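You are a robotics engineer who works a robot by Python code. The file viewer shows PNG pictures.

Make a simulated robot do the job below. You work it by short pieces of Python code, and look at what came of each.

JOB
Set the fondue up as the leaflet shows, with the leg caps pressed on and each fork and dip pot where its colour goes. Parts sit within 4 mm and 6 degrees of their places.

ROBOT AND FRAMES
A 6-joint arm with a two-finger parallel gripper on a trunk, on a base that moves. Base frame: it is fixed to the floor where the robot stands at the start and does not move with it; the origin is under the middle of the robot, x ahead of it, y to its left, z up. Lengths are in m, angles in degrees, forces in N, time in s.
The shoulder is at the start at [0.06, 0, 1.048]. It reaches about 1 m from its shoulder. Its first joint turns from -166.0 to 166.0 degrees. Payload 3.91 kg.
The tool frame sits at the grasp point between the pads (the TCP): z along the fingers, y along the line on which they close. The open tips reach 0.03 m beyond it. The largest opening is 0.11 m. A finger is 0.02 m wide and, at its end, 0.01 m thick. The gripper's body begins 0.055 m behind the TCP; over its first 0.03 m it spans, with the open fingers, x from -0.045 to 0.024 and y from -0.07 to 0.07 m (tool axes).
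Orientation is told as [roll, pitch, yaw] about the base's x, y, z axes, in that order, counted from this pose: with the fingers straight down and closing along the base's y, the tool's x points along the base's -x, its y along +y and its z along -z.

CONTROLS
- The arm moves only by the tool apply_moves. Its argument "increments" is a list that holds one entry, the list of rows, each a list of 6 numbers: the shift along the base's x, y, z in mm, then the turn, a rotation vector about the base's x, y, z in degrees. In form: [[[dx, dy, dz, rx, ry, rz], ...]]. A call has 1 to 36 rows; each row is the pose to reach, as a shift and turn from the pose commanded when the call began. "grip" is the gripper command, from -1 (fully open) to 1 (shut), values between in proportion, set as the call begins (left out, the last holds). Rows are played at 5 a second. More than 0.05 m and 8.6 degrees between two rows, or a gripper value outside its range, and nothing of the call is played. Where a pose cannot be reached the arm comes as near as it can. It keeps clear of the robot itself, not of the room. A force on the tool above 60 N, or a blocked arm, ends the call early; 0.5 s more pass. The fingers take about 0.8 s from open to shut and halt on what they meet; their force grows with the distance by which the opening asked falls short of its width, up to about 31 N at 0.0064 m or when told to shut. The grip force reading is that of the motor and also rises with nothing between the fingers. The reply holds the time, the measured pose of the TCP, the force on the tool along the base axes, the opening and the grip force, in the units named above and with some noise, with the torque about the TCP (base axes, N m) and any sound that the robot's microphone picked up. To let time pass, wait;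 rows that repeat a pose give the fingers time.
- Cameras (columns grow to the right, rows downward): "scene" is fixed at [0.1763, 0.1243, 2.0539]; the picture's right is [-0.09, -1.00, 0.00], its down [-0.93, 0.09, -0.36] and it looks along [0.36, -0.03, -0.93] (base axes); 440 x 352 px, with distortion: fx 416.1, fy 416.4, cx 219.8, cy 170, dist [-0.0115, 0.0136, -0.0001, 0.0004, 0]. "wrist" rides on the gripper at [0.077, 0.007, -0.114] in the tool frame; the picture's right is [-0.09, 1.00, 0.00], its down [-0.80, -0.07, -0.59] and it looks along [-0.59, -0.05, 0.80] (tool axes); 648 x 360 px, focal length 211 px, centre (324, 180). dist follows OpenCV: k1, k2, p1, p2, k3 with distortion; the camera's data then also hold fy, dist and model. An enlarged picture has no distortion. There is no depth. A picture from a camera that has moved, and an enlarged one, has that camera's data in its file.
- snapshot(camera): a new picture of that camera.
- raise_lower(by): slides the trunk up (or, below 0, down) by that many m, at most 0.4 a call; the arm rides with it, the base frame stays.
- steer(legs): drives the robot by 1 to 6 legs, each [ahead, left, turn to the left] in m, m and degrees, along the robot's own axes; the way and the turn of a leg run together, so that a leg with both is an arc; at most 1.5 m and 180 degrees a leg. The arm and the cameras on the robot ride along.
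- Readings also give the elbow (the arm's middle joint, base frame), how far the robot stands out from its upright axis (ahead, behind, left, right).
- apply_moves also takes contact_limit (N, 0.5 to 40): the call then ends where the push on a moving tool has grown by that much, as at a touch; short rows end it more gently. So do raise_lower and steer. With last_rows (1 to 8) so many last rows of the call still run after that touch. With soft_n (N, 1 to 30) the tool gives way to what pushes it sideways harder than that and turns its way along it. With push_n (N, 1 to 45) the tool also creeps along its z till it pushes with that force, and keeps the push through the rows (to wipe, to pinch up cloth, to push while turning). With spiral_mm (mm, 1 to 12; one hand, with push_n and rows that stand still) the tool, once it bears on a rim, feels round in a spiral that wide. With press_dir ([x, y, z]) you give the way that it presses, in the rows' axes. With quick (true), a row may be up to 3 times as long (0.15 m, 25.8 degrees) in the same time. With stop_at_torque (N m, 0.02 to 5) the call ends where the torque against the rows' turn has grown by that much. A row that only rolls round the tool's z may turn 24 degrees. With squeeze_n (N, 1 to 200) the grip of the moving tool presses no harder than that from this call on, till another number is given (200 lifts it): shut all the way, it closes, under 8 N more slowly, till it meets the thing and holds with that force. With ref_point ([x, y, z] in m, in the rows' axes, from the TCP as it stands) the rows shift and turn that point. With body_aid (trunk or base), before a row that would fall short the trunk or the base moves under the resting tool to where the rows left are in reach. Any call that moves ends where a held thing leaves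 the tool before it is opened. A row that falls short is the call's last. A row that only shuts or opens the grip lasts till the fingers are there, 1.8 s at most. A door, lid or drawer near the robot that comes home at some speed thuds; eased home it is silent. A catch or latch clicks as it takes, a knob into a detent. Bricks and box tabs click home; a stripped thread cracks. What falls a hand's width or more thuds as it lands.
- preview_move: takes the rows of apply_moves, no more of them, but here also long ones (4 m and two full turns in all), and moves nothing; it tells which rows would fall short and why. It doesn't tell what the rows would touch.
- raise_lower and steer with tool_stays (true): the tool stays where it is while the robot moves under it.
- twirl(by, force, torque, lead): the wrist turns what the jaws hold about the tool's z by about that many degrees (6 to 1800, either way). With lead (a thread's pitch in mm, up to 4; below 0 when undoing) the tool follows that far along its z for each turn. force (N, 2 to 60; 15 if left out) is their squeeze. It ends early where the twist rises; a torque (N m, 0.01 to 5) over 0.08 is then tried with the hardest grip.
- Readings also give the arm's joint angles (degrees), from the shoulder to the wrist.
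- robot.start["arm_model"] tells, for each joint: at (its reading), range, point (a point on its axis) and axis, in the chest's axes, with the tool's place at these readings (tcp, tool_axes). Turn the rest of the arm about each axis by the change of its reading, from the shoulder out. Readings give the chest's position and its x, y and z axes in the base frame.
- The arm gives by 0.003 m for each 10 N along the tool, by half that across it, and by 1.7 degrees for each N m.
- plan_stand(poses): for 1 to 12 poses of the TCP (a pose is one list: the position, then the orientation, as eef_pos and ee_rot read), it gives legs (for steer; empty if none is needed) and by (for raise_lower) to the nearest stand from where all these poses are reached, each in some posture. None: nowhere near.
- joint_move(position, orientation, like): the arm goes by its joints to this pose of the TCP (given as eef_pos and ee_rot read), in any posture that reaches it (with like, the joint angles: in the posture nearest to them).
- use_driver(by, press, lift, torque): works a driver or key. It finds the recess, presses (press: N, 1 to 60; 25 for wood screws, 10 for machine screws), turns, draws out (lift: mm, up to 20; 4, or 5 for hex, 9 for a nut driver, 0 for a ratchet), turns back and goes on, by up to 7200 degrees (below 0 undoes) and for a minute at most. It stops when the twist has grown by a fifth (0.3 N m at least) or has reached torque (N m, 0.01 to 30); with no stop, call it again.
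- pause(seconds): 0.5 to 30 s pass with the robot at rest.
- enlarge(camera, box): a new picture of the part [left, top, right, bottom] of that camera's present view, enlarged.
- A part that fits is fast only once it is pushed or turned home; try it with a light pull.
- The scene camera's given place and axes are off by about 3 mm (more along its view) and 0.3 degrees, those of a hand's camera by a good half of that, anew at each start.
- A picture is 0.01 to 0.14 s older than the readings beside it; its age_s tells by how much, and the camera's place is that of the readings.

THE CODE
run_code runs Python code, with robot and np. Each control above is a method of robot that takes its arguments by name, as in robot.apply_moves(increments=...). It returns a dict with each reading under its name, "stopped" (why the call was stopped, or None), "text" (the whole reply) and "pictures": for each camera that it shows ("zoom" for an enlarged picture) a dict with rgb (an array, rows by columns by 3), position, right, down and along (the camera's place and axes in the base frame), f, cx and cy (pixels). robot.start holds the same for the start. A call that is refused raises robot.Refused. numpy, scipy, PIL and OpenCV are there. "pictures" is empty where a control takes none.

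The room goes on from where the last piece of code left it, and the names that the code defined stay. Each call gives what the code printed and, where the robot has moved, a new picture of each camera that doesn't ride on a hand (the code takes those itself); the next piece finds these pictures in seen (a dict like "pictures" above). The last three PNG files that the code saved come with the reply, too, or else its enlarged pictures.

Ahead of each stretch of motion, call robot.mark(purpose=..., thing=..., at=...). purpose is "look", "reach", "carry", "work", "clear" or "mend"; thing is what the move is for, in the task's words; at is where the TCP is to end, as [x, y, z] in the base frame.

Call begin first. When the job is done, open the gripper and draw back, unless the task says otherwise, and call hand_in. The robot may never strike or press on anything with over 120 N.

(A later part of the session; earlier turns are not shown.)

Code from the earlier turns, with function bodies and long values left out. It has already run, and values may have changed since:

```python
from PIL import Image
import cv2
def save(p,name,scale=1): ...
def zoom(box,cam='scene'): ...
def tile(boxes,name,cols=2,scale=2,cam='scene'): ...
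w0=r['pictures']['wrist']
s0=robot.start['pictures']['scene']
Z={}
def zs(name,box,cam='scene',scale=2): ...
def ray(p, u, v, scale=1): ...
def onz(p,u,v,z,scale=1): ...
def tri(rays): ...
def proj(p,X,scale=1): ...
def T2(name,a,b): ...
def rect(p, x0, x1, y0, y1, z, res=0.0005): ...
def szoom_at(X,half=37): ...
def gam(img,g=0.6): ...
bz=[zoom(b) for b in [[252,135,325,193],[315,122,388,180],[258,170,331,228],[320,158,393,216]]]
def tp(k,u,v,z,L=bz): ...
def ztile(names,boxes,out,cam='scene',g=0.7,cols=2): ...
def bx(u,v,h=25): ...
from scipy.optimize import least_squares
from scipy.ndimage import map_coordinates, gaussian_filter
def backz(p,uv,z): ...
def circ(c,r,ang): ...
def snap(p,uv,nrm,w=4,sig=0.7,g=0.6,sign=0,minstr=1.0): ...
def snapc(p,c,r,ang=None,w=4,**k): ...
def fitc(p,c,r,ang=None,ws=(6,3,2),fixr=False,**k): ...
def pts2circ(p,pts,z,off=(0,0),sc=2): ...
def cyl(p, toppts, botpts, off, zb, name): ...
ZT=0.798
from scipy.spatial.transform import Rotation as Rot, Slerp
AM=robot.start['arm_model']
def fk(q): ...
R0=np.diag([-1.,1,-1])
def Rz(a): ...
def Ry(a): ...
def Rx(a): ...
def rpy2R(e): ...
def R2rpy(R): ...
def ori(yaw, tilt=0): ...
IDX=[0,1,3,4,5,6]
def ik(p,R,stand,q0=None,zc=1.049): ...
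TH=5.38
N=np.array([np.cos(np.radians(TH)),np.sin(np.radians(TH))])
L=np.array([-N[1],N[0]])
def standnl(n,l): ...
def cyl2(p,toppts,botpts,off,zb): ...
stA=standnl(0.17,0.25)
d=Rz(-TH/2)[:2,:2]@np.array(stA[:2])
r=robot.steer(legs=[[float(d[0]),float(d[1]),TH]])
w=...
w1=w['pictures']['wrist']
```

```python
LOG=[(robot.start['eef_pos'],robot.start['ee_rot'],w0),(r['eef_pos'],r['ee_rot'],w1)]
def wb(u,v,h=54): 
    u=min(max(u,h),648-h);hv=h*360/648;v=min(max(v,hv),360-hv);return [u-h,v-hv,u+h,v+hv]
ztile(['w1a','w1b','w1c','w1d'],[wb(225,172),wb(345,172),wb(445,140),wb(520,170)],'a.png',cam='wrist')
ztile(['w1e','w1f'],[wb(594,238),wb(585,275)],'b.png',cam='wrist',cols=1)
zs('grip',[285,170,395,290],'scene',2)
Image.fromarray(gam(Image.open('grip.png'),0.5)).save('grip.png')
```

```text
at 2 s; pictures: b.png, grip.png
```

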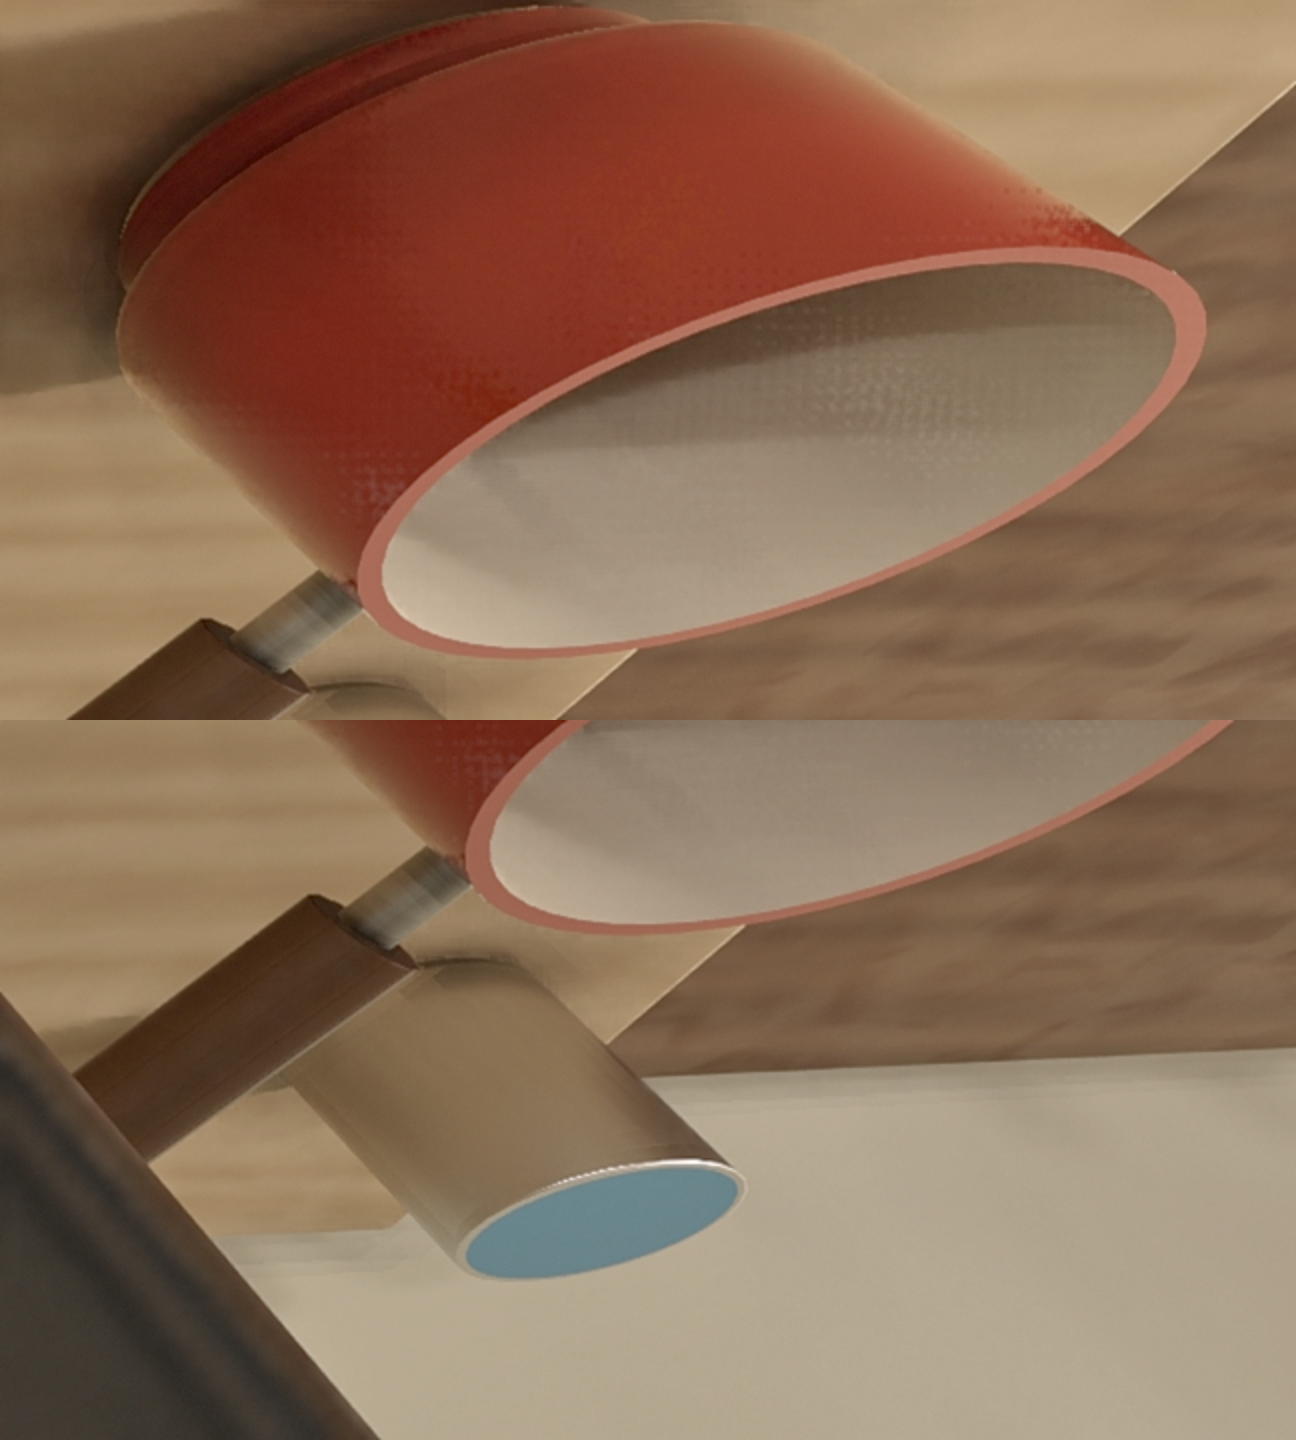

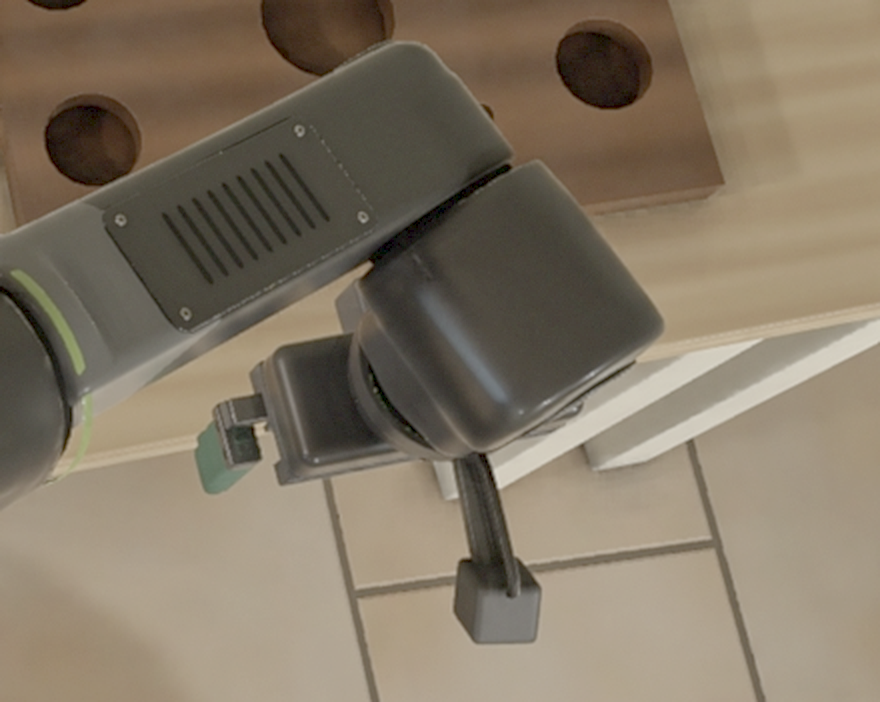

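View /workdir/runs/start0/a.png

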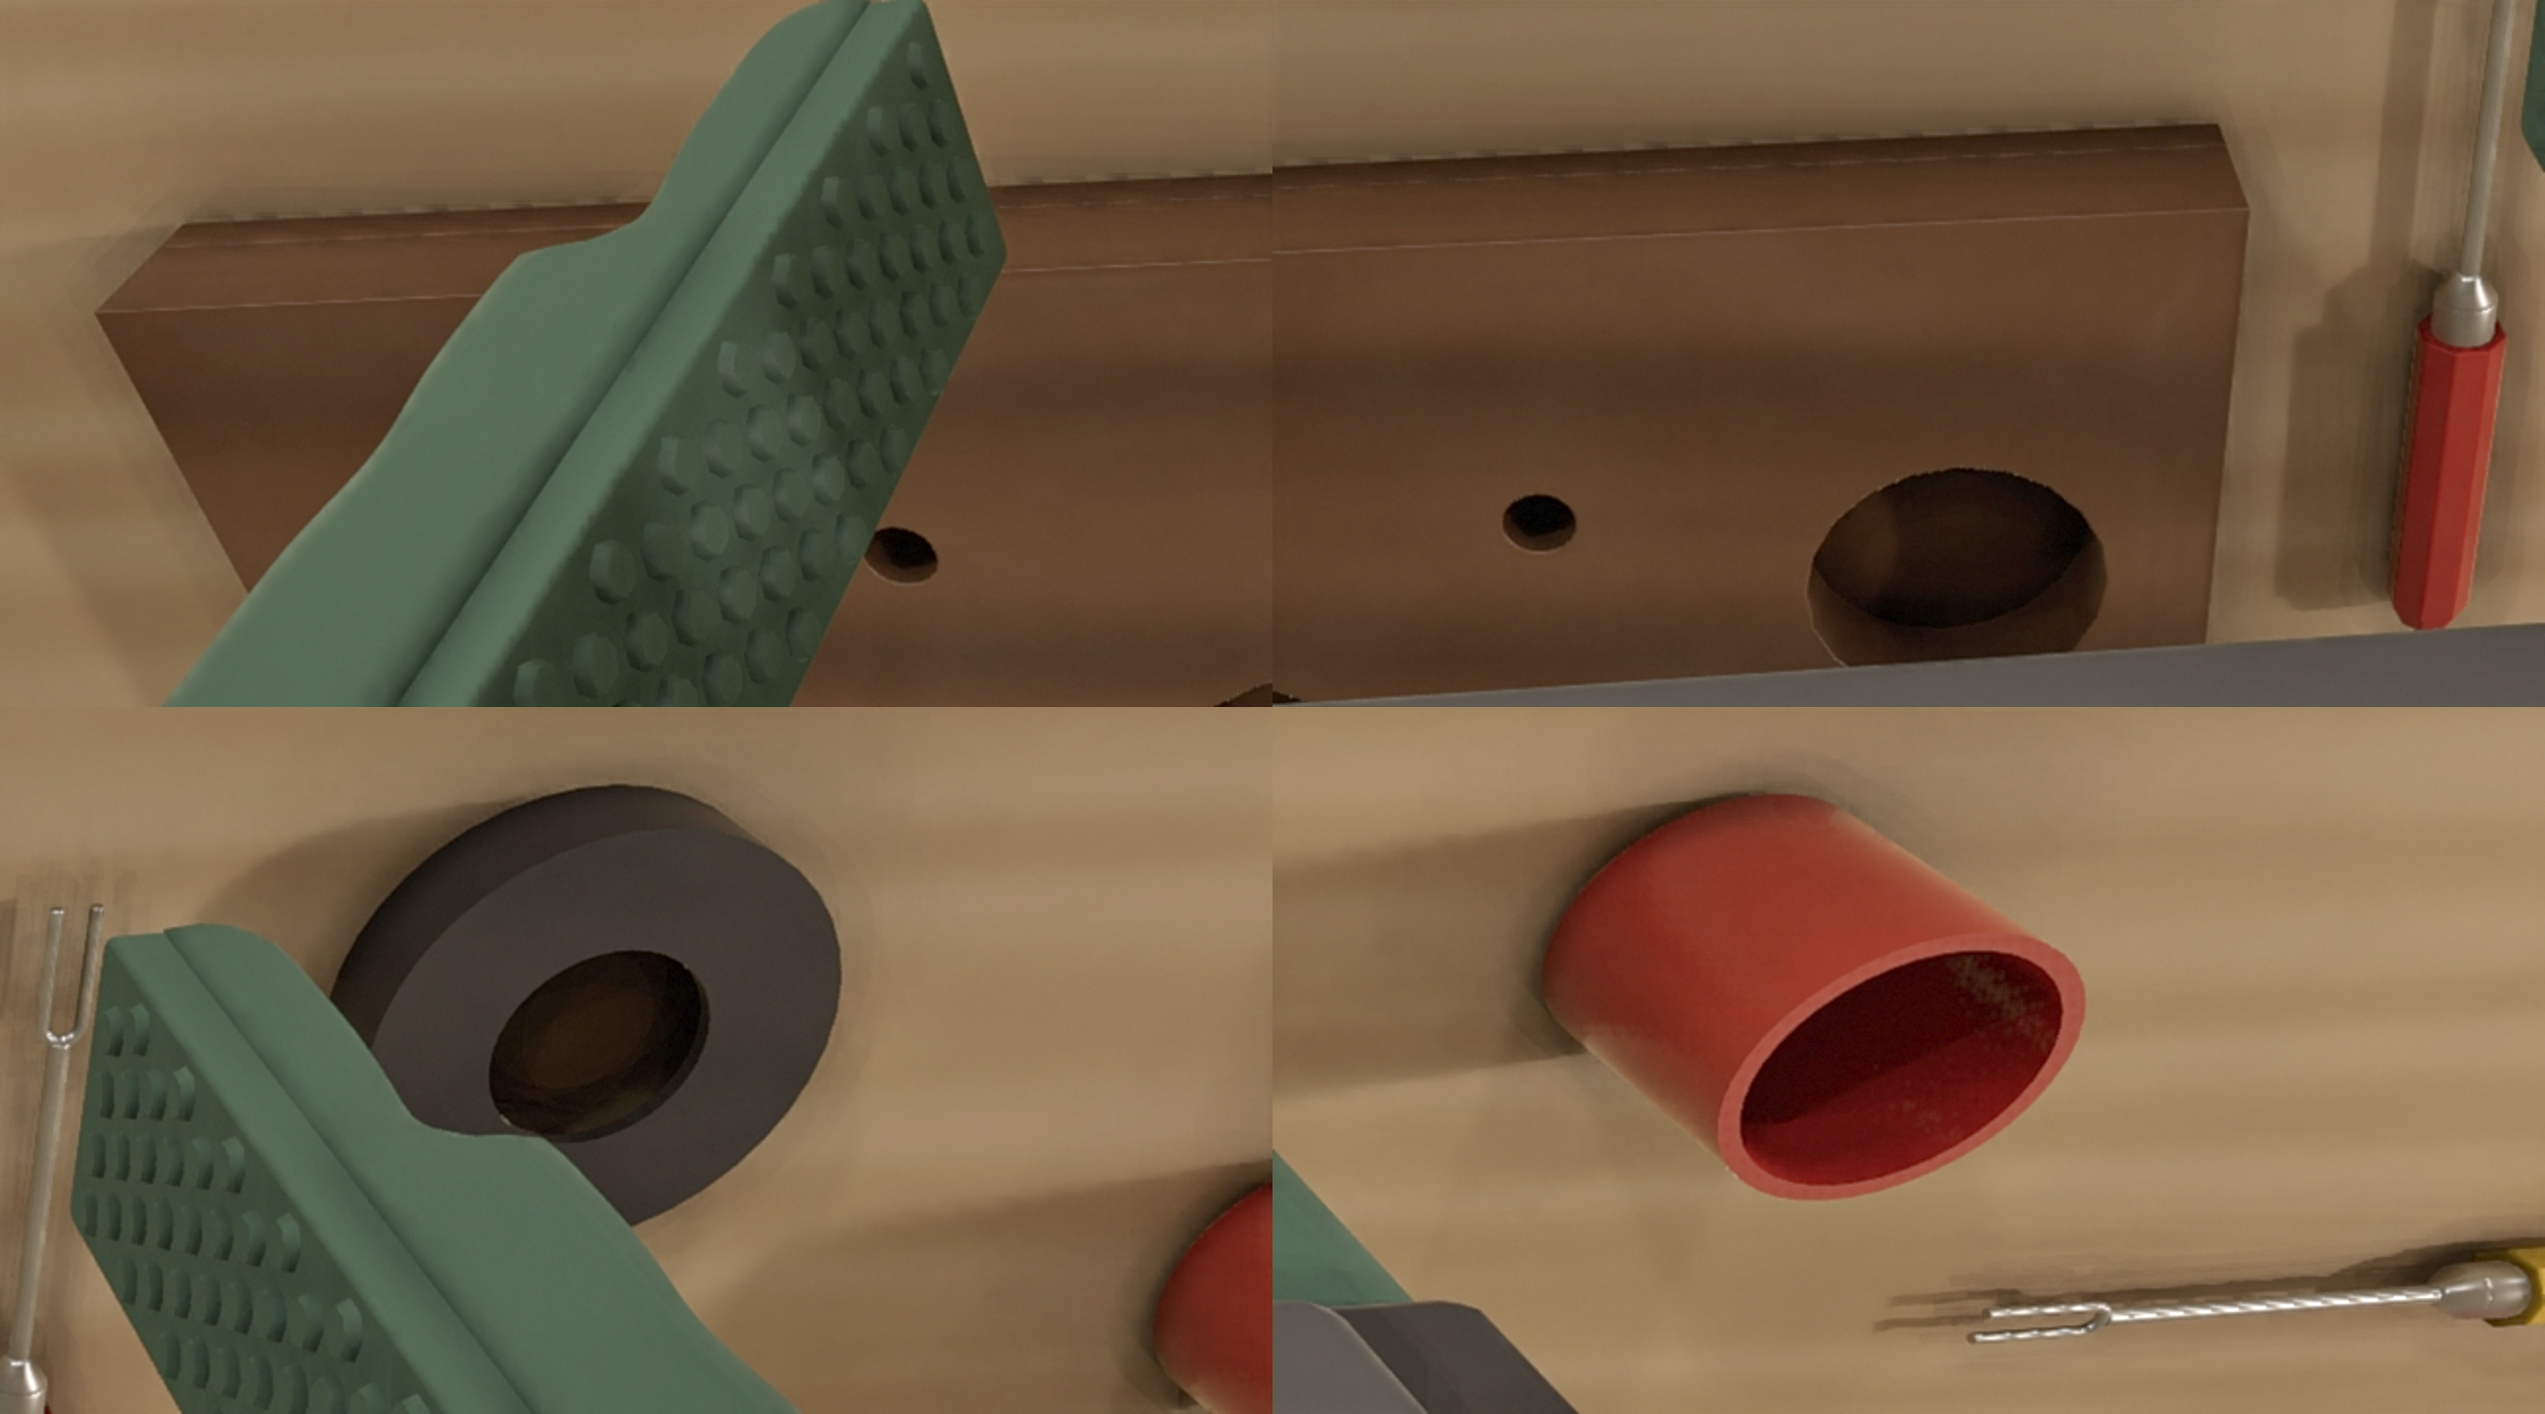

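```python
CAL={'scene':np.zeros(6),'wrist':np.zeros(6)}
def camkind(p): return 'scene' if p['position'][2]>2.0 else 'wrist'
def camR(p):
    U,_,V=np.linalg.svd(np.array([p['right'],p['down'],p['along']],float).T);return U@V
def cor(p,cal=None):
    if p.get('_c'): return p
    c=(cal or CAL)[camkind(p)];R=camR(p);q=dict(p)
    q['position']=np.array(p['position'])+R@c[:3];R=R@Rot.from_rotvec(c[3:]).as_matrix()
    q['right'],q['down'],q['along']=R.T;q['_c']=True;return q
FE={};OBS=[]
def addpt(name,p,uv,sc=2,off=(0,0),z0=0.82,sig=0.6):
    uv=(np.array(uv,float)-off+0.5)/sc-0.5
    if name not in FE: FE[name]=backz(cor(p),uv,z0)[0]
    OBS.append(('pt',name,p,uv,sig))
def addc(name,p,c=None,r=None,ang=None,ws=(8,4,2),n=24,**k):
    if c is None: c,r=FE[name][:3],FE[name][3]
    c,r,res,e=fitc(cor(p),c,r,ang,ws,**k)
    if name not in FE: FE[name]=np.r_[c,r]
    Q=backz(cor(p),e,c[2]);d=np.abs(np.linalg.norm(Q[:,:2]-c[:2],axis=1)-r);e=e[d<max(3*res,0.15)/1000]
    e=e[np.linspace(0,len(e)-1,min(n,len(e))).astype(int)]
    Q=backz(cor(p),e,c[2]);u=(Q-c)/np.linalg.norm(Q-c,axis=1)[:,None]
    J1=((backz(cor(p),e+[1,0],c[2])-Q)*u).sum(1);J2=((backz(cor(p),e+[0,1],c[2])-Q)*u).sum(1)
    OBS.append(('c',name,p,e,np.hypot(J1,J2)*1.0+0.0001));print(name,c,round(2000*r,2),round(res,2),len(e));return c,r
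EXTRA=[]
def bundle(show=True):
    names=sorted(set(o[1] for o in OBS));ix={};k=12
    for n in names: ix[n]=slice(k,k+len(FE[n]));k+=len(FE[n])
    x0=np.r_[CAL['scene'],CAL['wrist'],np.concatenate([FE[n] for n in names])]
    pri=np.r_[.003,.003,.005,[np.radians(.3)]*3,[.002]*3,[np.radians(.2)]*3]
    def parts(x):
        cal={'scene':x[:6],'wrist':x[6:12]};out=[];cache={}
        for t,n,p,uv,sg in OBS:
            if id(p) not in cache: cache[id(p)]=cor(p,cal)
            q=cache[id(p)];F=x[ix[n]]
            if t=='pt': out.append((proj(q,F)[0]-uv)/sg)
            else: out.append((np.linalg.norm(backz(q,uv,F[2])[:,:2]-F[:2],axis=1)-F[3])/sg)
        return out,cal
    def f(x):
        out,cal=parts(x);g={n:x[ix[n]] for n in names}
        return np.concatenate(out+[x[:12]/pri]+[np.atleast_1d(e(g,cal)) for e in EXTRA])
    s=least_squares(f,x0,x_scale=1e-3,loss='soft_l1',f_scale=2)
    CAL['scene']=s.x[:6];CAL['wrist']=s.x[6:12]
    for n in names: FE[n]=s.x[ix[n]]
    sd=np.sqrt(np.diag(np.linalg.pinv(s.jac.T@s.jac)))
    for k,i in (('scene',0),('wrist',6)): print(k,(s.x[i:i+3]*1000).round(2),np.degrees(s.x[i+3:i+6]).round(3),'sd',(sd[i:i+3]*1000).round(2),np.degrees(sd[i+3:i+6]).round(3))
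    out,_=parts(s.x)
    if show:
      for n in names: print(n,FE[n],(sd[ix[n]][:3]*1000).round(1),[round(float(np.sqrt(np.mean(o**2))),1) for o,ob in zip(out,OBS) if ob[1]==n])
k=2592/2576
addpt('bNR',Z['w1a'],(97*k,317*k));addpt('bNR',bz[3],(1708,1227),off=(880,702))
addpt('bNRb',Z['w1a'],(187*k,227*k),z0=.795);addpt('bNRb',bz[3],(1668,1258),off=(880,702),sig=1.2)
addpt('bNL',Z['w1b'],(2277*k,210*k),off=(1296,0));addpt('bNL',bz[2],(160,1297),off=(0,702),sig=1.2)
addpt('bNLb',Z['w1b'],(2246*k,125*k),off=(1296,0),z0=.795);addpt('bNLb',bz[2],(147,1323),off=(0,702),sig=1.0)
addpt('hNL',Z['w1b'],(1558*k,529*k),off=(1296,0),sig=.4);addpt('hNL',bz[2],(561.5,1016.5),off=(0,702),sig=.4)
addpt('hNR',Z['w1a'],(912*k,562*k));addpt('hNR',bz[3],(1208.5,1084.5),off=(880,702),sig=.4)
addpt('rkR',Z['wa'],(343,602),sig=1);addpt('rkR',Z['sa'],(762,457),sc=3,sig=1)
addpt('rkL',Z['wa'],(727,565),sig=1);addpt('rkL',Z['sa'],(431,514),sc=3,sig=1)
addpt('tip1',Z['wb'],(968,571),z0=.937,sig=1);addpt('tip1',Z['sa'],(480,288),sc=3)
addpt('tip2',Z['wb'],(853,658),z0=.937,sig=1);addpt('tip2',Z['sa'],(454,137),sc=3)
def addc_pts(name,p,pts,z,off=(0,0),sc=2,**kw):
    c,r=pts2circ(cor(p),pts,z,off,sc);return addc(name,p,c,r,ws=(3,2),**kw)
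addc_pts('ringO',Z['ring'],[(236,1055),(436,855),(637,1050),(436,1252)],0.813,(0,702))
addc_pts('ringO',Z['wa'],[(422,275),(490,323),(732,175),(670,130),(560,155)],0.813)
addc_pts('ringO',Z['w1c'],np.array([(380,1060),(680,838),(851,985),(700,1205)])*k,0.813,(0,720))
addc_pts('redO',Z['sa'],[(282,788),(362,709),(443,785),(362,864)],0.841,sc=3)
addc_pts('redO',Z['wa'],[(1018,445),(1060,467),(1262,358),(1215,338),(1120,362)],0.841)
addc_pts('redO',Z['w1d'],np.array([(1739,1140),(1840,1214),(2111,1015),(2010,944)])*k,0.841,(1296,720))
addc_pts('potO',Z['pot'],[(1121,1155),(1320,970),(1479,1115),(1280,1302)],0.865,(880,702))
addc_pts('potO',Z['w1e'],[(358,580),(520,659),(1206,328),(1050,247),(700,323)],0.865)
addc_pts('canB',Z['can'],[(1133,318),(1300,169),(1425,275),(1262,424)],0.85,(880,0))
addc_pts('canB',Z['w1f'],[(466,1255),(520,1279),(738,1188),(690,1165)],0.85,(0,720))
bundle()
```

```text
ringO [0.437  0.0577 0.813 ] 69.02 0.05 24
ringO [0.4312 0.0583 0.813 ] 69.66 0.07 24
ringO [0.4286 0.0555 0.813 ] 69.51 0.05 24
redO [0.4862 0.2037 0.841 ] 43.52 0.04 24
redO [0.4822 0.2064 0.841 ] 50.71 0.09 24
redO [0.4787 0.2026 0.841 ] 50.42 0.04 24
potO [0.6727 0.4761 0.865 ] 124.95 0.08 24
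potO [0.6726 0.4872 0.865 ] 127.95 0.17 24
canB [0.8895 0.6053 0.85  ] 54.05 0.03 24
canB [0.8844 0.6046 0.85  ] 54.55 0.08 24
scene [ 1.9   1.81 -5.19] [-0.246  0.109 -0.037] sd [2.6  2.63 2.63] [0.13  0.122 0.043]
wrist [0.57 0.35 0.78] [-0.07  -0.047 -0.201] sd [1.88 1.86 1.97] [0.096 0.061 0.046]
bNL [ 0.4659 -0.0639  0.8246] [2.2 2.  2.6] [0.1, 0.5]
bNLb [ 0.4659 -0.0638  0.7974] [2.2 2.  2.6] [0.2, 0.5]
bNR [ 0.4879 -0.4332  0.8254] [2.3 2.5 2.4] [0.1, 0.1]
bNRb [ 0.4876 -0.4329  0.7981] [2.4 2.7 2.8] [0.0, 0.1]
canB [0.8807 0.6019 0.8499 0.027 ] [2.8 3.  2.9] [0.1, 0.1]
hNL [ 0.53   -0.1773  0.8244] [2.2 2.1 2.3] [0.0, 0.1]
hNR [ 0.5378 -0.3134  0.8248] [2.3 2.3 2.4] [0.1, 0.1]
potO [0.6617 0.4713 0.871  0.0622] [2.2 2.4 2.6] [0.1, 0.1]
redO [0.4767 0.199  0.8432 0.0247] [2.  1.9 2.4] [2.9, 0.4, 0.5]
ringO [0.428  0.0541 0.8147 0.0345] [2.  1.9 2.3] [0.2, 0.1, 0.2]
rkL [0.5716 0.1729 0.8203] [2.3 2.2 2.6] [0.2, 0.3]
rkR [0.581  0.0637 0.8202] [2.3 2.2 2.5] [0.1, 0.2]
tip1 [0.6034 0.1488 0.937 ] [2.1 2.  2.4] [0.1, 0.1]
tip2 [0.6536 0.1531 0.9367] [2.2 2.1 2.4] [0.0, 0.0]
at 2 s; pictures: none, as the robot has not moved
```

```python
OBS=[o for o in OBS if not (o[1]=='redO' and o[2] is Z['sa'])]
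addc('redO',Z['sa'],FE['redO'][:3].copy(),0.0252,ws=(2,1.5))
def mount():
    ts=[];Rs=[]
    for e,rr,w in LOG:
        R=rpy2R(rr);ts.append(R.T@(np.array(w['position'])-np.array(e)));Rs.append(R.T@camR(w))
    return np.array(ts),Rot.from_matrix(Rs)
ts,Rs=mount();print(ts,Rs.mean().as_matrix().T)
MT=np.array([0.077,0.007,-0.114]);MR=Rs.mean().as_matrix()
def tcp_of(w):
    R=camR(w)@MR.T;return np.array(w['position'])-R@MT,R
def totool(p):
    # picture with its (corrected) camera expressed in the tool frame
    P,R=tcp_of(p);q=cor(p);o=dict(q);o['position']=R.T@(q['position']-P)
    for k in ['right','down','along']: o[k]=R.T@q[k]
    return o
k=2592/2576
for nm,p,uv,off,sy in [('L+',Z['w1a'],(938,-2),(0,0),-1),('L-',Z['w1a'],(1019,258),(0,0),-1),('R+',Z['w1c'],(107,948),(0,720),1),('R-',Z['w1c'],(71,1230),(0,720),1)]:
    print(nm,backz(totool(p),(np.array(uv)*k-off+0.5)/2-0.5,0.03))
bundle(False)
sc=cor(s0)
def nl(X): X=np.array(X);return np.array([X[:2]@N,X[:2]@L,X[2]])
ZT=0.7975
bl=onz(sc,432,404,ZT+0.003,3);br=onz(sc,796,330,ZT+0.003,3)
for z in [0.95,1.0,1.03,1.06]:
    tl=onz(sc,362,148,z,3);tr=onz(sc,780,72,z,3);print(z,nl(tl),nl(tr),np.linalg.norm(tl-tr),np.linalg.norm(tl-bl))
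print(nl(bl),nl(br),np.linalg.norm(bl-br))
print('back edge',nl(onz(sc,120,285,ZT,3)),nl(onz(sc,1105,125,ZT,3)),'front',nl(onz(sc,140,878,ZT,3)),nl(onz(sc,1305,655,ZT,3)))
cupF=cyl2(cor(Z['cup']),[(231,320),(430,143),(605,285),(400,467)],[(460,580),(560,553),(640,470),(652,410),(370,563)],(0,0),ZT);print('cup',cupF,nl(cupF[:3]))
```

```text
redO [0.4771 0.2001 0.8432] 49.83 0.07 24
[[ 0.0786  0.0062 -0.1129]
 [ 0.0778  0.007  -0.1137]] [[-0.0884  0.9961 -0.0014]
 [-0.8017 -0.072  -0.5934]
 [-0.5912 -0.0513  0.8049]]
L+ [[ 0.0105 -0.0541  0.03  ]]
L- [[-0.0087 -0.0543  0.03  ]]
R+ [[0.0108 0.0564 0.03  ]]
R- [[-0.0086  0.0565  0.03  ]]
scene [ 0.53  1.85 -3.44] [-0.257  0.212 -0.042] sd [2.49 2.62 2.54] [0.129 0.119 0.042]
wrist [-0.02  0.49  0.61] [-0.052 -0.058 -0.201] sd [1.85 1.86 1.94] [0.095 0.058 0.045]
0.95 [1.0629 0.26   0.95  ] [ 1.0785 -0.2005  0.95  ] 0.46083178216167314 0.281731077720343
1.0 [1.0232 0.2531 1.    ] [ 1.038  -0.1866  1.    ] 0.44000690787898533 0.2815430116698401
1.03 [0.9994 0.249  1.03  ] [ 1.0138 -0.1783  1.03  ] 0.4275119833093726 0.28837925796695785
1.06 [0.9756 0.2449 1.06  ] [ 0.9895 -0.1699  1.06  ] 0.41501705873975997 0.300047482767501
[0.8251 0.2393 0.8005] [ 0.841  -0.1798  0.8005] 0.41939796842137667
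back edge [1.0454 0.5766 0.7975] [ 1.0503 -0.6175  0.7975] front [0.3733 0.5811 0.7975] [ 0.373  -0.6141  0.7975]
cup [0.9377 0.4155 0.0356 0.8417] [0.9725 0.3258 0.0356]
at 2 s; pictures: none, as the robot has not moved
```

```python
def wsnap(): return robot.snapshot(camera='wrist')['pictures']['wrist']
def now(): return tcp_of(wsnap())
def gw(w): return float(np.clip(1-w/0.055,-1,1))
def path(P0,R0_,wps,v=0.22,om=40,blend=0.06,acc=0.5,vend=None):
    """wps: list of (pos,R[,blend]); returns poses at 5 Hz on a rounded, eased path"""
    Ps=[np.array(P0,float)]+[np.array(w[0],float) for w in wps];Rs_=[R0_]
    for w in wps: Rs_.append(Rs_[-1] if w[1] is None else w[1])
    bl=[0]+[(w[2] if len(w)>2 else blend) for w in wps];n=len(Ps)-1
    RR=[Rot.from_matrix(r) for r in Rs_];rv=[(RR[i+1]*RR[i].inv()).as_rotvec() for i in range(n)]
    ln=[max(np.linalg.norm(Ps[i+1]-Ps[i]),np.degrees(np.linalg.norm(rv[i]))/om*v,1e-6) for i in range(n)]
    S=np.r_[0,np.cumsum(ln)];b=[0]+[min(bl[i],ln[i-1]*(0.95 if i==1 else .5),ln[i]*(0.95 if i==n-1 else .5)) for i in range(1,n)]+[0]
    def ramp(x,w): return max(x,0) if (w<=0 or abs(x)>=w) else (x+w)**2/(4*w)
    def at(s):
        P=Ps[0].copy();R=RR[0]
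        for i in range(n):
            f=(ramp(s-S[i],b[i])-ramp(s-S[i+1],b[i+1]))/ln[i];f=min(max(f,0),1)
            P=P+f*(Ps[i+1]-Ps[i]);R=Rot.from_rotvec(f*rv[i])*R
        return P,R.as_matrix()
    Lt=S[-1];ta=min(v/acc,np.sqrt(Lt/acc));vv=acc*ta;T=Lt/vv+ta;m=max(1,int(np.ceil(T/0.2)));out=[]
    for k in range(1,m+1):
        t=T*k/m
        s=0.5*acc*t*t if t<ta else (Lt-0.5*acc*(T-t)**2 if t>T-ta else 0.5*acc*ta*ta+vv*(t-ta))
        out.append(at(s))
    return out
def rows_of(poses,P,R): return [[float(x) for x in np.r_[(p-P)*1000,np.degrees(Rot.from_matrix(r@R.T).as_rotvec())]] for p,r in poses]
LAST={}
def report(r,goal=None):
    w=wsnap();LOG.append((r['eef_pos'],r['ee_rot'],w));P,R=tcp_of(w);LAST.update(r=r,w=w,P=P,R=R)
    s=f"t={r['time_s']} tcp={P.round(4)} rpy={R2rpy(R).round(2)} F={r['ft_force']} M={r['moment']} w={r['width']} gf={r['grasp_force']} q={r['joint angles']}"
    if goal is not None: s+=f" err={((P-goal[0])*1000).round(1)} {np.degrees(Rot.from_matrix(R@goal[1].T).as_rotvec()).round(2)}"
    print(s)
    known=('time_s','eef_pos','ee_rot','ft_force','moment','width','grasp_force','joint angles','elbow','trunk travel','robot x','stands out','chest ')
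    ex=[l for l in r['text'].split('\n') if not l.startswith(known)]
    if r['stopped'] or ex: print('  STOP:',r['stopped'],'|',ex)
    return r
def go(wps,v=0.22,om=40,blend=0.06,acc=0.5,dry=False,hold=0,**kw):
    P,R=now();poses=path(P,R,wps,v,om,blend,acc);poses+= [poses[-1]]*hold;rows=rows_of(poses,P,R)
    if dry:
        print(len(rows),robot.preview_move(increments=[rows[:36]])['text']);return poses
    assert len(rows)<=36,len(rows)
    return report(robot.apply_moves(increments=[rows],**kw),poses[-1])
def grip(w=None,**kw):
    return report(robot.apply_moves(increments=[[[0,0,0,0,0,0]]],grip=1 if w is None else gw(w),**kw))
def mark(pu,th,at): robot.mark(purpose=pu,thing=th,at=[round(float(x),4) for x in at])
UP=np.array([0,0,1.])
def tipat(X,R): return np.array(X)-0.03*R[:,2]   # TCP for finger ends at X
Rc=ori(TH,8)
cupP=np.array([cupF[0],cupF[1],cupF[3]])
G=tipat(cupP+Rc[:,1]*0.0335-UP*0.022,Rc);Hh=G+UP*0.06
print(G,Hh)
wps=[([0.66,0.40,1.04],ori(TH,4),0.15),(Hh+[-0.02,0,0.03],Rc,0.03),(Hh,Rc)]
ps=go(wps,dry=True)
for p,R in ps[::2]: print(nl(p))
```

```text
[0.9304 0.4485 0.8494] [0.9304 0.4485 0.9094]
24 every row is in reach
[ 0.3298 -0.1814  1.0493]
[ 0.3718 -0.1217  1.0482]
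[ 0.4222 -0.0502  1.0469]
[0.4726 0.0214 1.0457]
[0.523  0.0929 1.0444]
[0.5735 0.1644 1.0431]
[0.624  0.2357 1.0417]
[0.6809 0.2938 1.0339]
[0.7476 0.3315 1.0162]
[0.824  0.349  0.9887]
[0.905  0.3569 0.9566]
[0.9628 0.3598 0.9176]
at 2 s; pictures: scene
```

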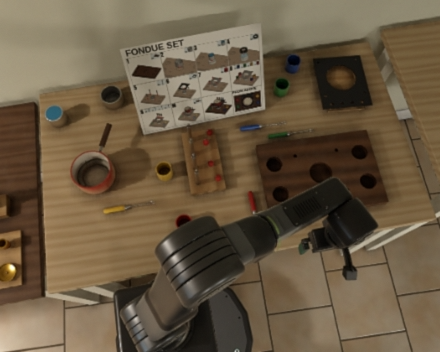

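```python
mark('reach','burner cup',G)
go(wps,grip=gw(0.03))
save(LAST['w'],'w.png',2)
ts,Rs=mount();print(ts)
```

```text
t=8.0 tcp=[0.9299 0.4521 0.9093] rpy=[-0.07 -7.85  5.11] F=[0.3, 0.0, 0.9] M=[-0.02, -0.01, -0.01] w=0.0299 gf=0.2 q=[-14.2, 68.1, 0.0, 36.8, -2.1, 67.4, 15.0] err=[-0.4  3.6 -0.1] [-0.08  0.15 -0.28]
  STOP: None | ["joints allow a turn about the tool's z of: [150.0, -180.0]"]
[[ 0.0786  0.0062 -0.1129]
 [ 0.0778  0.007  -0.1137]
 [ 0.079   0.006  -0.1118]]
at 8 s; pictures: scene, w.png
```

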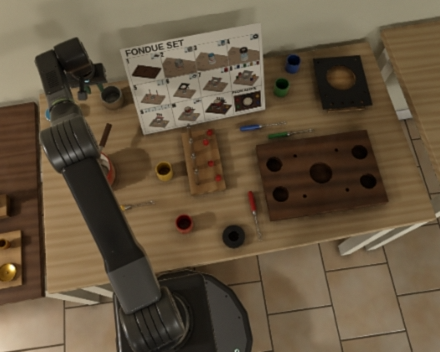

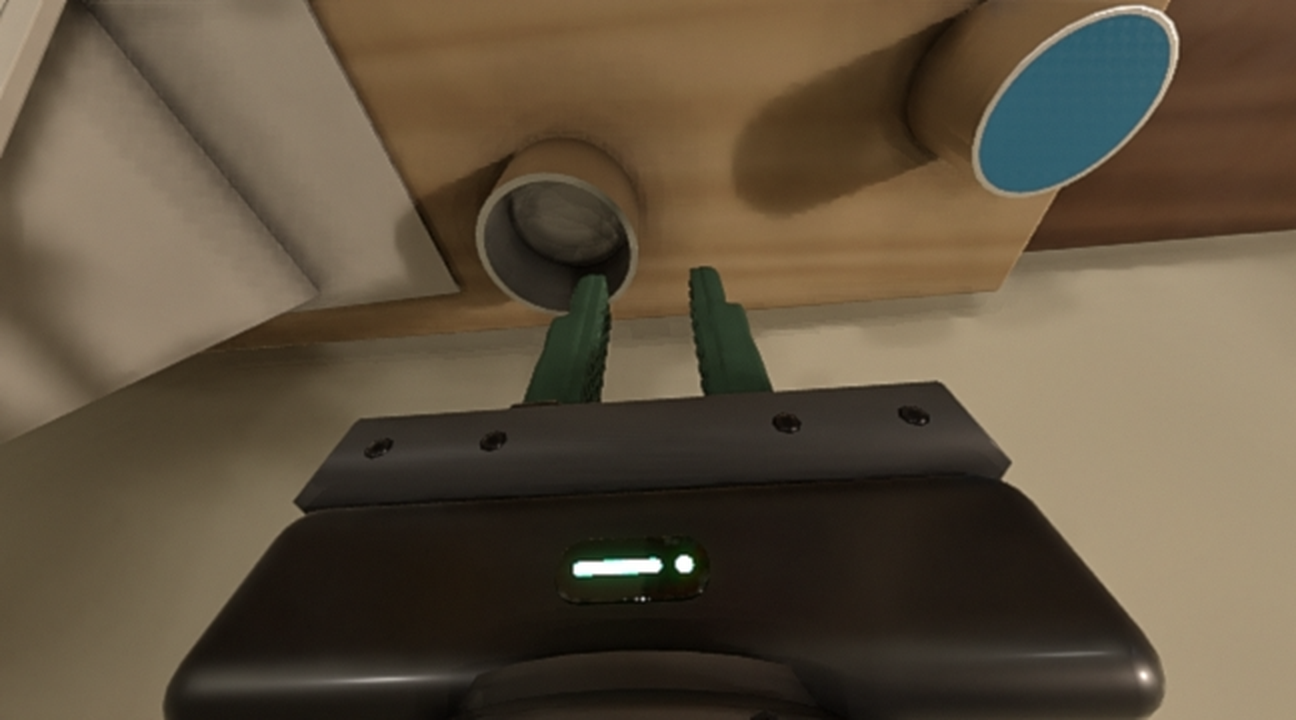

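```python
def wzoom(X,r=0.04,minh=54):
    w=cor(wsnap());uv=proj(w,np.vstack([circ(X[:3],r,np.arange(0,360,30.))]));lo,hi=uv.min(0),uv.max(0);c=(lo+hi)/2
    h=max(minh,(hi[0]-lo[0])/2,(hi[1]-lo[1])/2*1.8);return zoom(wb(c[0],c[1],min(h,323)),'wrist')
def overlay(p,circs=(),pts=(),sc=2,g=0.7,lines=()):
    q=cor(p);im=cv2.resize(gam(p['rgb'],g),None,fx=sc,fy=sc,interpolation=cv2.INTER_CUBIC)
    for c in circs:
        for u,v in proj(q,circ(c[:3],c[3],np.arange(0,360,10.)),sc):
            if abs(u)<1e4 and abs(v)<1e4: cv2.circle(im,(int(round(u)),int(round(v))),1,(0,255,0),-1)
    for X in pts:
        u,v=proj(q,X,sc)[0]
        if abs(u)<1e4 and abs(v)<1e4: cv2.drawMarker(im,(int(round(u)),int(round(v))),(255,0,255),cv2.MARKER_CROSS,12,1)
    for a,b in lines:
        for u,v in proj(q,np.linspace(a,b,25),sc):
            if abs(u)<1e4 and abs(v)<1e4: cv2.circle(im,(int(round(u)),int(round(v))),1,(0,255,255),-1)
    return im
def show(ims,name='o.png',cols=1):
    w=max(i.shape[1] for i in ims);h=max(i.shape[0] for i in ims);T=np.zeros((h*((len(ims)+cols-1)//cols),w*cols,3),np.uint8)
    for k,i in enumerate(ims): T[(k//cols)*h:(k//cols)*h+i.shape[0],(k%cols)*w:(k%cols)*w+i.shape[1]]=i
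    Image.fromarray(T).save(name)
addc_pts('cupI',Z['cup'],[(247,320),(430,156),(589,285),(402,452)],cupF[3])
za=wzoom(FE['cupI'],0.042);zb=wzoom(FE['canB'],0.034)
show([overlay(za,[FE['cupI']]),overlay(zb,[FE['canB']])])
```

```text
cupI [0.9376 0.4155 0.8417] 64.85 0.03 24
at 8 s; pictures: o.png
```

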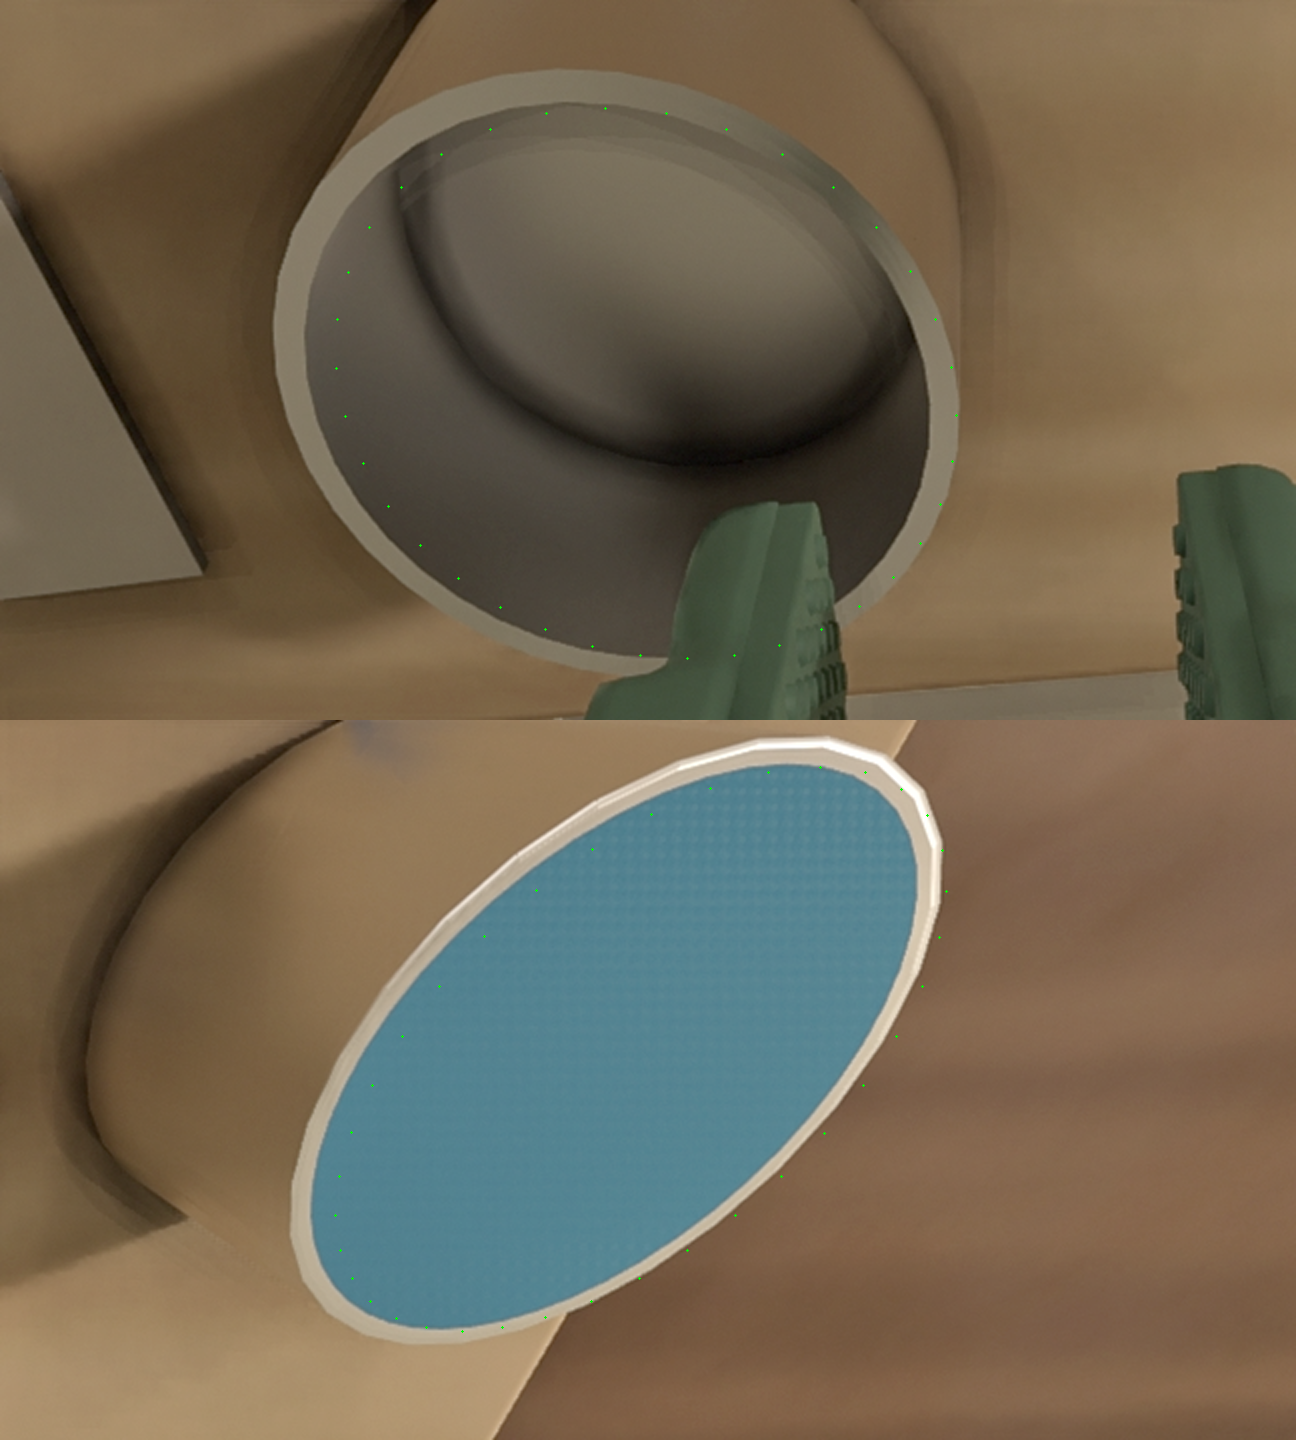

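```python
addc_pts('cupI',za,[(305,340),(580,102),(930,420),(620,656),(420,560)],cupF[3])
addc_pts('canB',zb,[(311,1250),(440,1329),(917,880),(800,763),(500,900)],FE['canB'][2],(0,720))
bundle()
print(LOG[-1][0],LOG[-1][1]);print(LAST['r']['text'])
```

```text
cupI [0.9373 0.4126 0.8417] 65.12 0.03 24
canB [0.879  0.5964 0.8505] 53.72 0.02 24
scene [-0.66  0.79 -2.71] [-0.368  0.492  0.036] sd [2.33 2.25 1.72] [0.096 0.088 0.031]
wrist [-4.25 -0.74 -1.16] [ 0.03  -0.139 -0.12 ] sd [1.84 1.8  1.85] [0.058 0.034 0.034]
bNL [ 0.4636 -0.0692  0.8248] [2.1 1.8 2.3] [0.1, 0.4]
bNLb [ 0.4635 -0.0692  0.7978] [2.  1.8 2.3] [0.1, 0.4]
bNR [ 0.4846 -0.4385  0.8262] [2.  2.1 2.2] [0.0, 0.0]
bNRb [ 0.4843 -0.4384  0.7988] [2.2 2.4 2.6] [0.1, 0.3]
canB [0.877  0.5921 0.8508 0.0268] [1.8 1.9 2. ] [0.2, 0.1, 0.2]
cupI [0.934  0.4084 0.8434 0.0323] [1.8 1.8 2. ] [0.1, 0.1]
hNL [ 0.5273 -0.1828  0.8249] [2.  1.9 2. ] [0.3, 0.5]
hNR [ 0.5347 -0.3188  0.8256] [2.  1.9 2.1] [0.1, 0.1]
potO [0.6594 0.4636 0.8718 0.0619] [1.8 1.8 2. ] [0.2, 0.2]
redO [0.4756 0.1946 0.8427 0.025 ] [1.9 1.8 2. ] [0.3, 0.2, 0.2]
ringO [0.426  0.0489 0.8148 0.0345] [1.9 1.8 2. ] [0.1, 0.2, 0.2]
rkL [0.5696 0.1668 0.8204] [2.1 2.  2.1] [0.2, 0.3]
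rkR [0.5788 0.0578 0.8201] [2.1 2.  2.1] [0.2, 0.3]
tip1 [0.6017 0.1432 0.9367] [2.  1.8 2. ] [0.2, 0.2]
tip2 [0.6518 0.1473 0.9363] [2.  1.8 2. ] [0.3, 0.3]
[0.9314, 0.4535, 0.9117] [0.0, -7.8, 5.2]
time_s: 8.0
eef_pos: [0.9314, 0.4535, 0.9117]
ee_rot: [0.0, -7.8, 5.2]
ft_force: [0.3, 0.0, 0.9]
moment: [-0.02, -0.01, -0.01]
width: 0.0299
grasp_force: 0.2
joint angles: [-14.2, 68.1, 0.0, 36.8, -2.1, 67.4, 15.0]
elbow: [0.5628, 0.3968, 1.256]
joints allow a turn about the tool's z of: [150.0, -180.0]
trunk travel left (down, up): [-0.463, 0.077]
robot x, y, heading: [0.1411, 0.2679, 5.1]
stands out: [0.837, 0.28, 0.28, 0.28]
chest position: [0.1484, 0.2662, 1.0482]
chest axes: [[0.9957, 0.0926, -0.002], [-0.0926, 0.9957, -0.0006], [0.002, 0.0007, 1.0]]
at 8 s; pictures: none, as the robot has not moved
```

```python
import time
for i in range(4):
    time.sleep(0.3); w=wsnap(); print(w['position'],w['along'],w['right'],w['age_s'])
r=robot.pause(seconds=0.5);report(r);print(r['eef_pos'],r['ee_rot'],r['chest position'],r['robot x, y, heading'])
w=wsnap(); print(w['position'],w['along'],w['right'],w['age_s'])
```

```text
[0.8378 0.451  1.0117] [ 0.6974  0.0099 -0.7166] [-0.0015  0.9999  0.0123] 0.031
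[0.8378 0.451  1.0117] [ 0.6974  0.0099 -0.7166] [-0.0015  0.9999  0.0123] 0.031
[0.8378 0.451  1.0117] [ 0.6974  0.0099 -0.7166] [-0.0015  0.9999  0.0123] 0.031
[0.8378 0.451  1.0117] [ 0.6974  0.0099 -0.7166] [-0.0015  0.9999  0.0123] 0.031
t=8.5 tcp=[0.9301 0.4522 0.9092] rpy=[-0.07 -7.84  5.11] F=[-0.4, 0.4, 0.2] M=[0.03, 0.0, 0.01] w=0.0299 gf=0.1 q=[-14.2, 68.2, 0.0, 36.8, -2.1, 67.4, 15.0]
  STOP: None | ['mean force: [0.0, -0.38, 0.13]']
[0.9316, 0.4536, 0.9115] [0.0, -7.8, 5.2] [0.1485, 0.2662, 1.0482] [0.1412, 0.2679, 5.1]
[0.838  0.4511 1.0116] [ 0.6973  0.0099 -0.7167] [-0.0015  0.9999  0.0123] 0.04
at 8 s; pictures: scene
```

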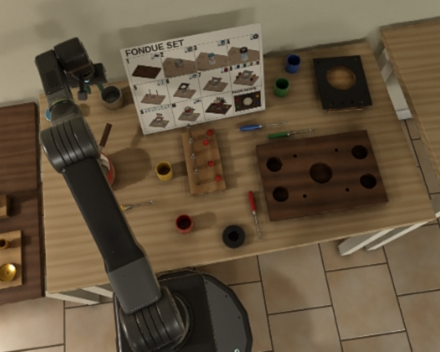

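```python
def vkey(p): return tuple(np.round(p['position'],4))+tuple(np.round(p['along'],4))
VO={}
def cor(p,cal=None,vo=None):
    if p.get('_c'): return p
    c=(cal or CAL)[camkind(p)];R=camR(p);q=dict(p)
    P=np.array(p['position'])+R@c[:3];R=R@Rot.from_rotvec(c[3:]).as_matrix()
    o=(VO if vo is None else vo).get(vkey(p))
    if o is not None: P=P+o[:3];R=Rot.from_rotvec(o[3:]).as_matrix()@R
    q['position']=P;q['right'],q['down'],q['along']=R.T;q['_c']=True;return q
def toolcam(p,cal=None):
    c=(cal or CAL)['wrist'];o=dict(p);o['position']=MT+MR@c[:3];R=MR@Rot.from_rotvec(c[3:]).as_matrix()
    o['right'],o['down'],o['along']=R.T;o['_c']=True;return o
k=2592/2576
def s2(uv,off=(0,0)): return (np.array(uv,float)-off+0.5)/2-0.5
FING=[(Z['w1a'],s2(np.array((938,-2))*k),1,-1,0.1097),(Z['w1a'],s2(np.array((1019,258))*k),-1,-1,0.1097),(Z['w1c'],s2(np.array((107,948))*k,(0,720)),1,1,0.1097),(Z['w1c'],s2(np.array((71,1230))*k,(0,720)),-1,1,0.1097),
      (za,s2((817,502)),1,-1,0.0299),(za,s2((1178,473)),1,1,0.0299)]
FX=np.array([0.0005,0.0003])
def bundle(show=True,sp=0.001,sr=0.08):
    global FX
    names=sorted(set(o[1] for o in OBS));views=sorted(set(vkey(o[2]) for o in OBS if camkind(o[2])=='wrist'));ix={};k=14+6*len(views)
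    for n in names: ix[n]=slice(k,k+len(FE[n]));k+=len(FE[n])
    x0=np.r_[CAL['scene'],CAL['wrist'],FX,np.concatenate([VO.get(v,np.zeros(6)) for v in views]),np.concatenate([FE[n] for n in names])]
    pri=np.r_[.003,.003,.005,[np.radians(.3)]*3,[.002]*3,[np.radians(.2)]*3,.001,.0006,np.tile([sp]*3+[np.radians(sr)]*3,len(views))]
    def parts(x):
        cal={'scene':x[:6],'wrist':x[6:12]};out=[];cache={};vo={v:x[14+6*i:20+6*i] for i,v in enumerate(views)}
        for t,n,p,uv,sg in OBS:
            if id(p) not in cache: cache[id(p)]=cor(p,cal,vo)
            q=cache[id(p)];F=x[ix[n]]
            if t=='pt': out.append((proj(q,F[:3])[0]-uv)/sg)
            else: out.append((np.linalg.norm(backz(q,uv,F[2])[:,:2]-F[:2],axis=1)-F[3])/sg)
        fo=[(proj(toolcam(p,cal),[sx*(0.01-x[13]),sy*(w/2+x[12]),0.03])[0]-uv)/1.5 for p,uv,sx,sy,w in FING]
        return out,cal,vo,np.concatenate(fo)
    def f(x):
        out,cal,vo,fo=parts(x);g={n:x[ix[n]] for n in names}
        return np.concatenate(out+[fo,x[:len(pri)]/pri]+[np.atleast_1d(e(g,cal)) for e in EXTRA])
    s=least_squares(f,x0,x_scale=1e-3,loss='soft_l1',f_scale=2)
    CAL['scene']=s.x[:6];CAL['wrist']=s.x[6:12];FX=s.x[12:14]
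    for n in names: FE[n]=s.x[ix[n]]
    sd=np.sqrt(np.diag(np.linalg.pinv(s.jac.T@s.jac)))
    for k,i in (('scene',0),('wrist',6)): print(k,(s.x[i:i+3]*1000).round(2),np.degrees(s.x[i+3:i+6]).round(3),'sd',(sd[i:i+3]*1000).round(2),np.degrees(sd[i+3:i+6]).round(3))
    out,_,vo,fo=parts(s.x);VO.update(vo);print('fing',FX,fo.round(1))
    for v in views: print(' view',np.array(v[:3]),(vo[v][:3]*1000).round(1),np.degrees(vo[v][3:]).round(2))
    if show:
      for n in names: print(n,FE[n],(sd[ix[n]][:3]*1000).round(1),[round(float(np.sqrt(np.mean(o**2))),1) for o,ob in zip(out,OBS) if ob[1]==n])
EXTRA=[lambda g,c:[(g['bNL'][2]-g['bNR'][2])/2e-4,(g['hNL'][2]-g['bNL'][2])/2e-4,(g['hNR'][2]-g['bNL'][2])/2e-4,(g['bNLb'][2]-g['bNRb'][2])/2e-4]]
bundle()
```

```text
scene [ 0.65  1.64 -1.93] [-0.23   0.278  0.047] sd [2.41 2.39 1.69] [0.104 0.098 0.066]
wrist [-0.42  1.51  0.53] [-0.029 -0.083 -0.117] sd [0.26 0.29 0.76] [0.09  0.079 0.062]
fing [0.0008 0.0003] [-0.7 -0.1  0.7  0.2  0.2  0.3 -0.2 -0.3  0.1  0.1 -0.2 -0. ]
 view [ 0.077  -0.4327  1.1635] [ 0.2  0.3 -0.1] [-0.03  0.    0.02]
 view [ 0.2632 -0.1586  1.1635] [-0.1 -0.4 -0.3] [ 0.    0.   -0.02]
 view [0.8378 0.451  1.0117] [0.1 0.1 0.4] [ 0.01 -0.    0.  ]
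bNL [ 0.4661 -0.0657  0.8258] [0.9 0.8 1.2] [0.1, 0.5]
bNLb [ 0.4661 -0.0657  0.7988] [1.  0.8 1.5] [0.2, 0.5]
bNR [ 0.4876 -0.4347  0.8258] [1.1 1.1 1.3] [0.3, 0.3]
bNRb [ 0.4873 -0.4344  0.7988] [1.2 1.3 1.5] [0.1, 0.2]
canB [0.88   0.5963 0.8516 0.0269] [1.2 1.1 1.2] [0.1, 0.1, 0.1]
cupI [0.9374 0.4125 0.8437 0.0324] [1.2 1.  1.3] [0.1, 0.1]
hNL [ 0.5297 -0.179   0.8257] [1.  0.8 1.2] [0.2, 0.3]
hNR [ 0.5374 -0.3149  0.8258] [1.  0.9 1.2] [0.1, 0.1]
potO [0.6619 0.467  0.8726 0.0619] [1.  1.  1.1] [0.1, 0.1]
redO [0.4779 0.1974 0.8438 0.0249] [0.9 0.9 1.1] [0.2, 0.1, 0.1]
ringO [0.4286 0.0521 0.8159 0.0344] [0.8 0.8 1.1] [0.1, 0.1, 0.1]
rkL [0.5718 0.1701 0.8215] [1.2 1.2 1.4] [0.1, 0.2]
rkR [0.5811 0.0612 0.8213] [1.3 1.1 1.4] [0.1, 0.2]
tip1 [0.6036 0.1462 0.9378] [1.  0.9 1.1] [0.0, 0.0]
tip2 [0.6537 0.1504 0.9375] [1.1 0.9 1.2] [0.0, 0.0]
at 8 s; pictures: none, as the robot has not moved
```

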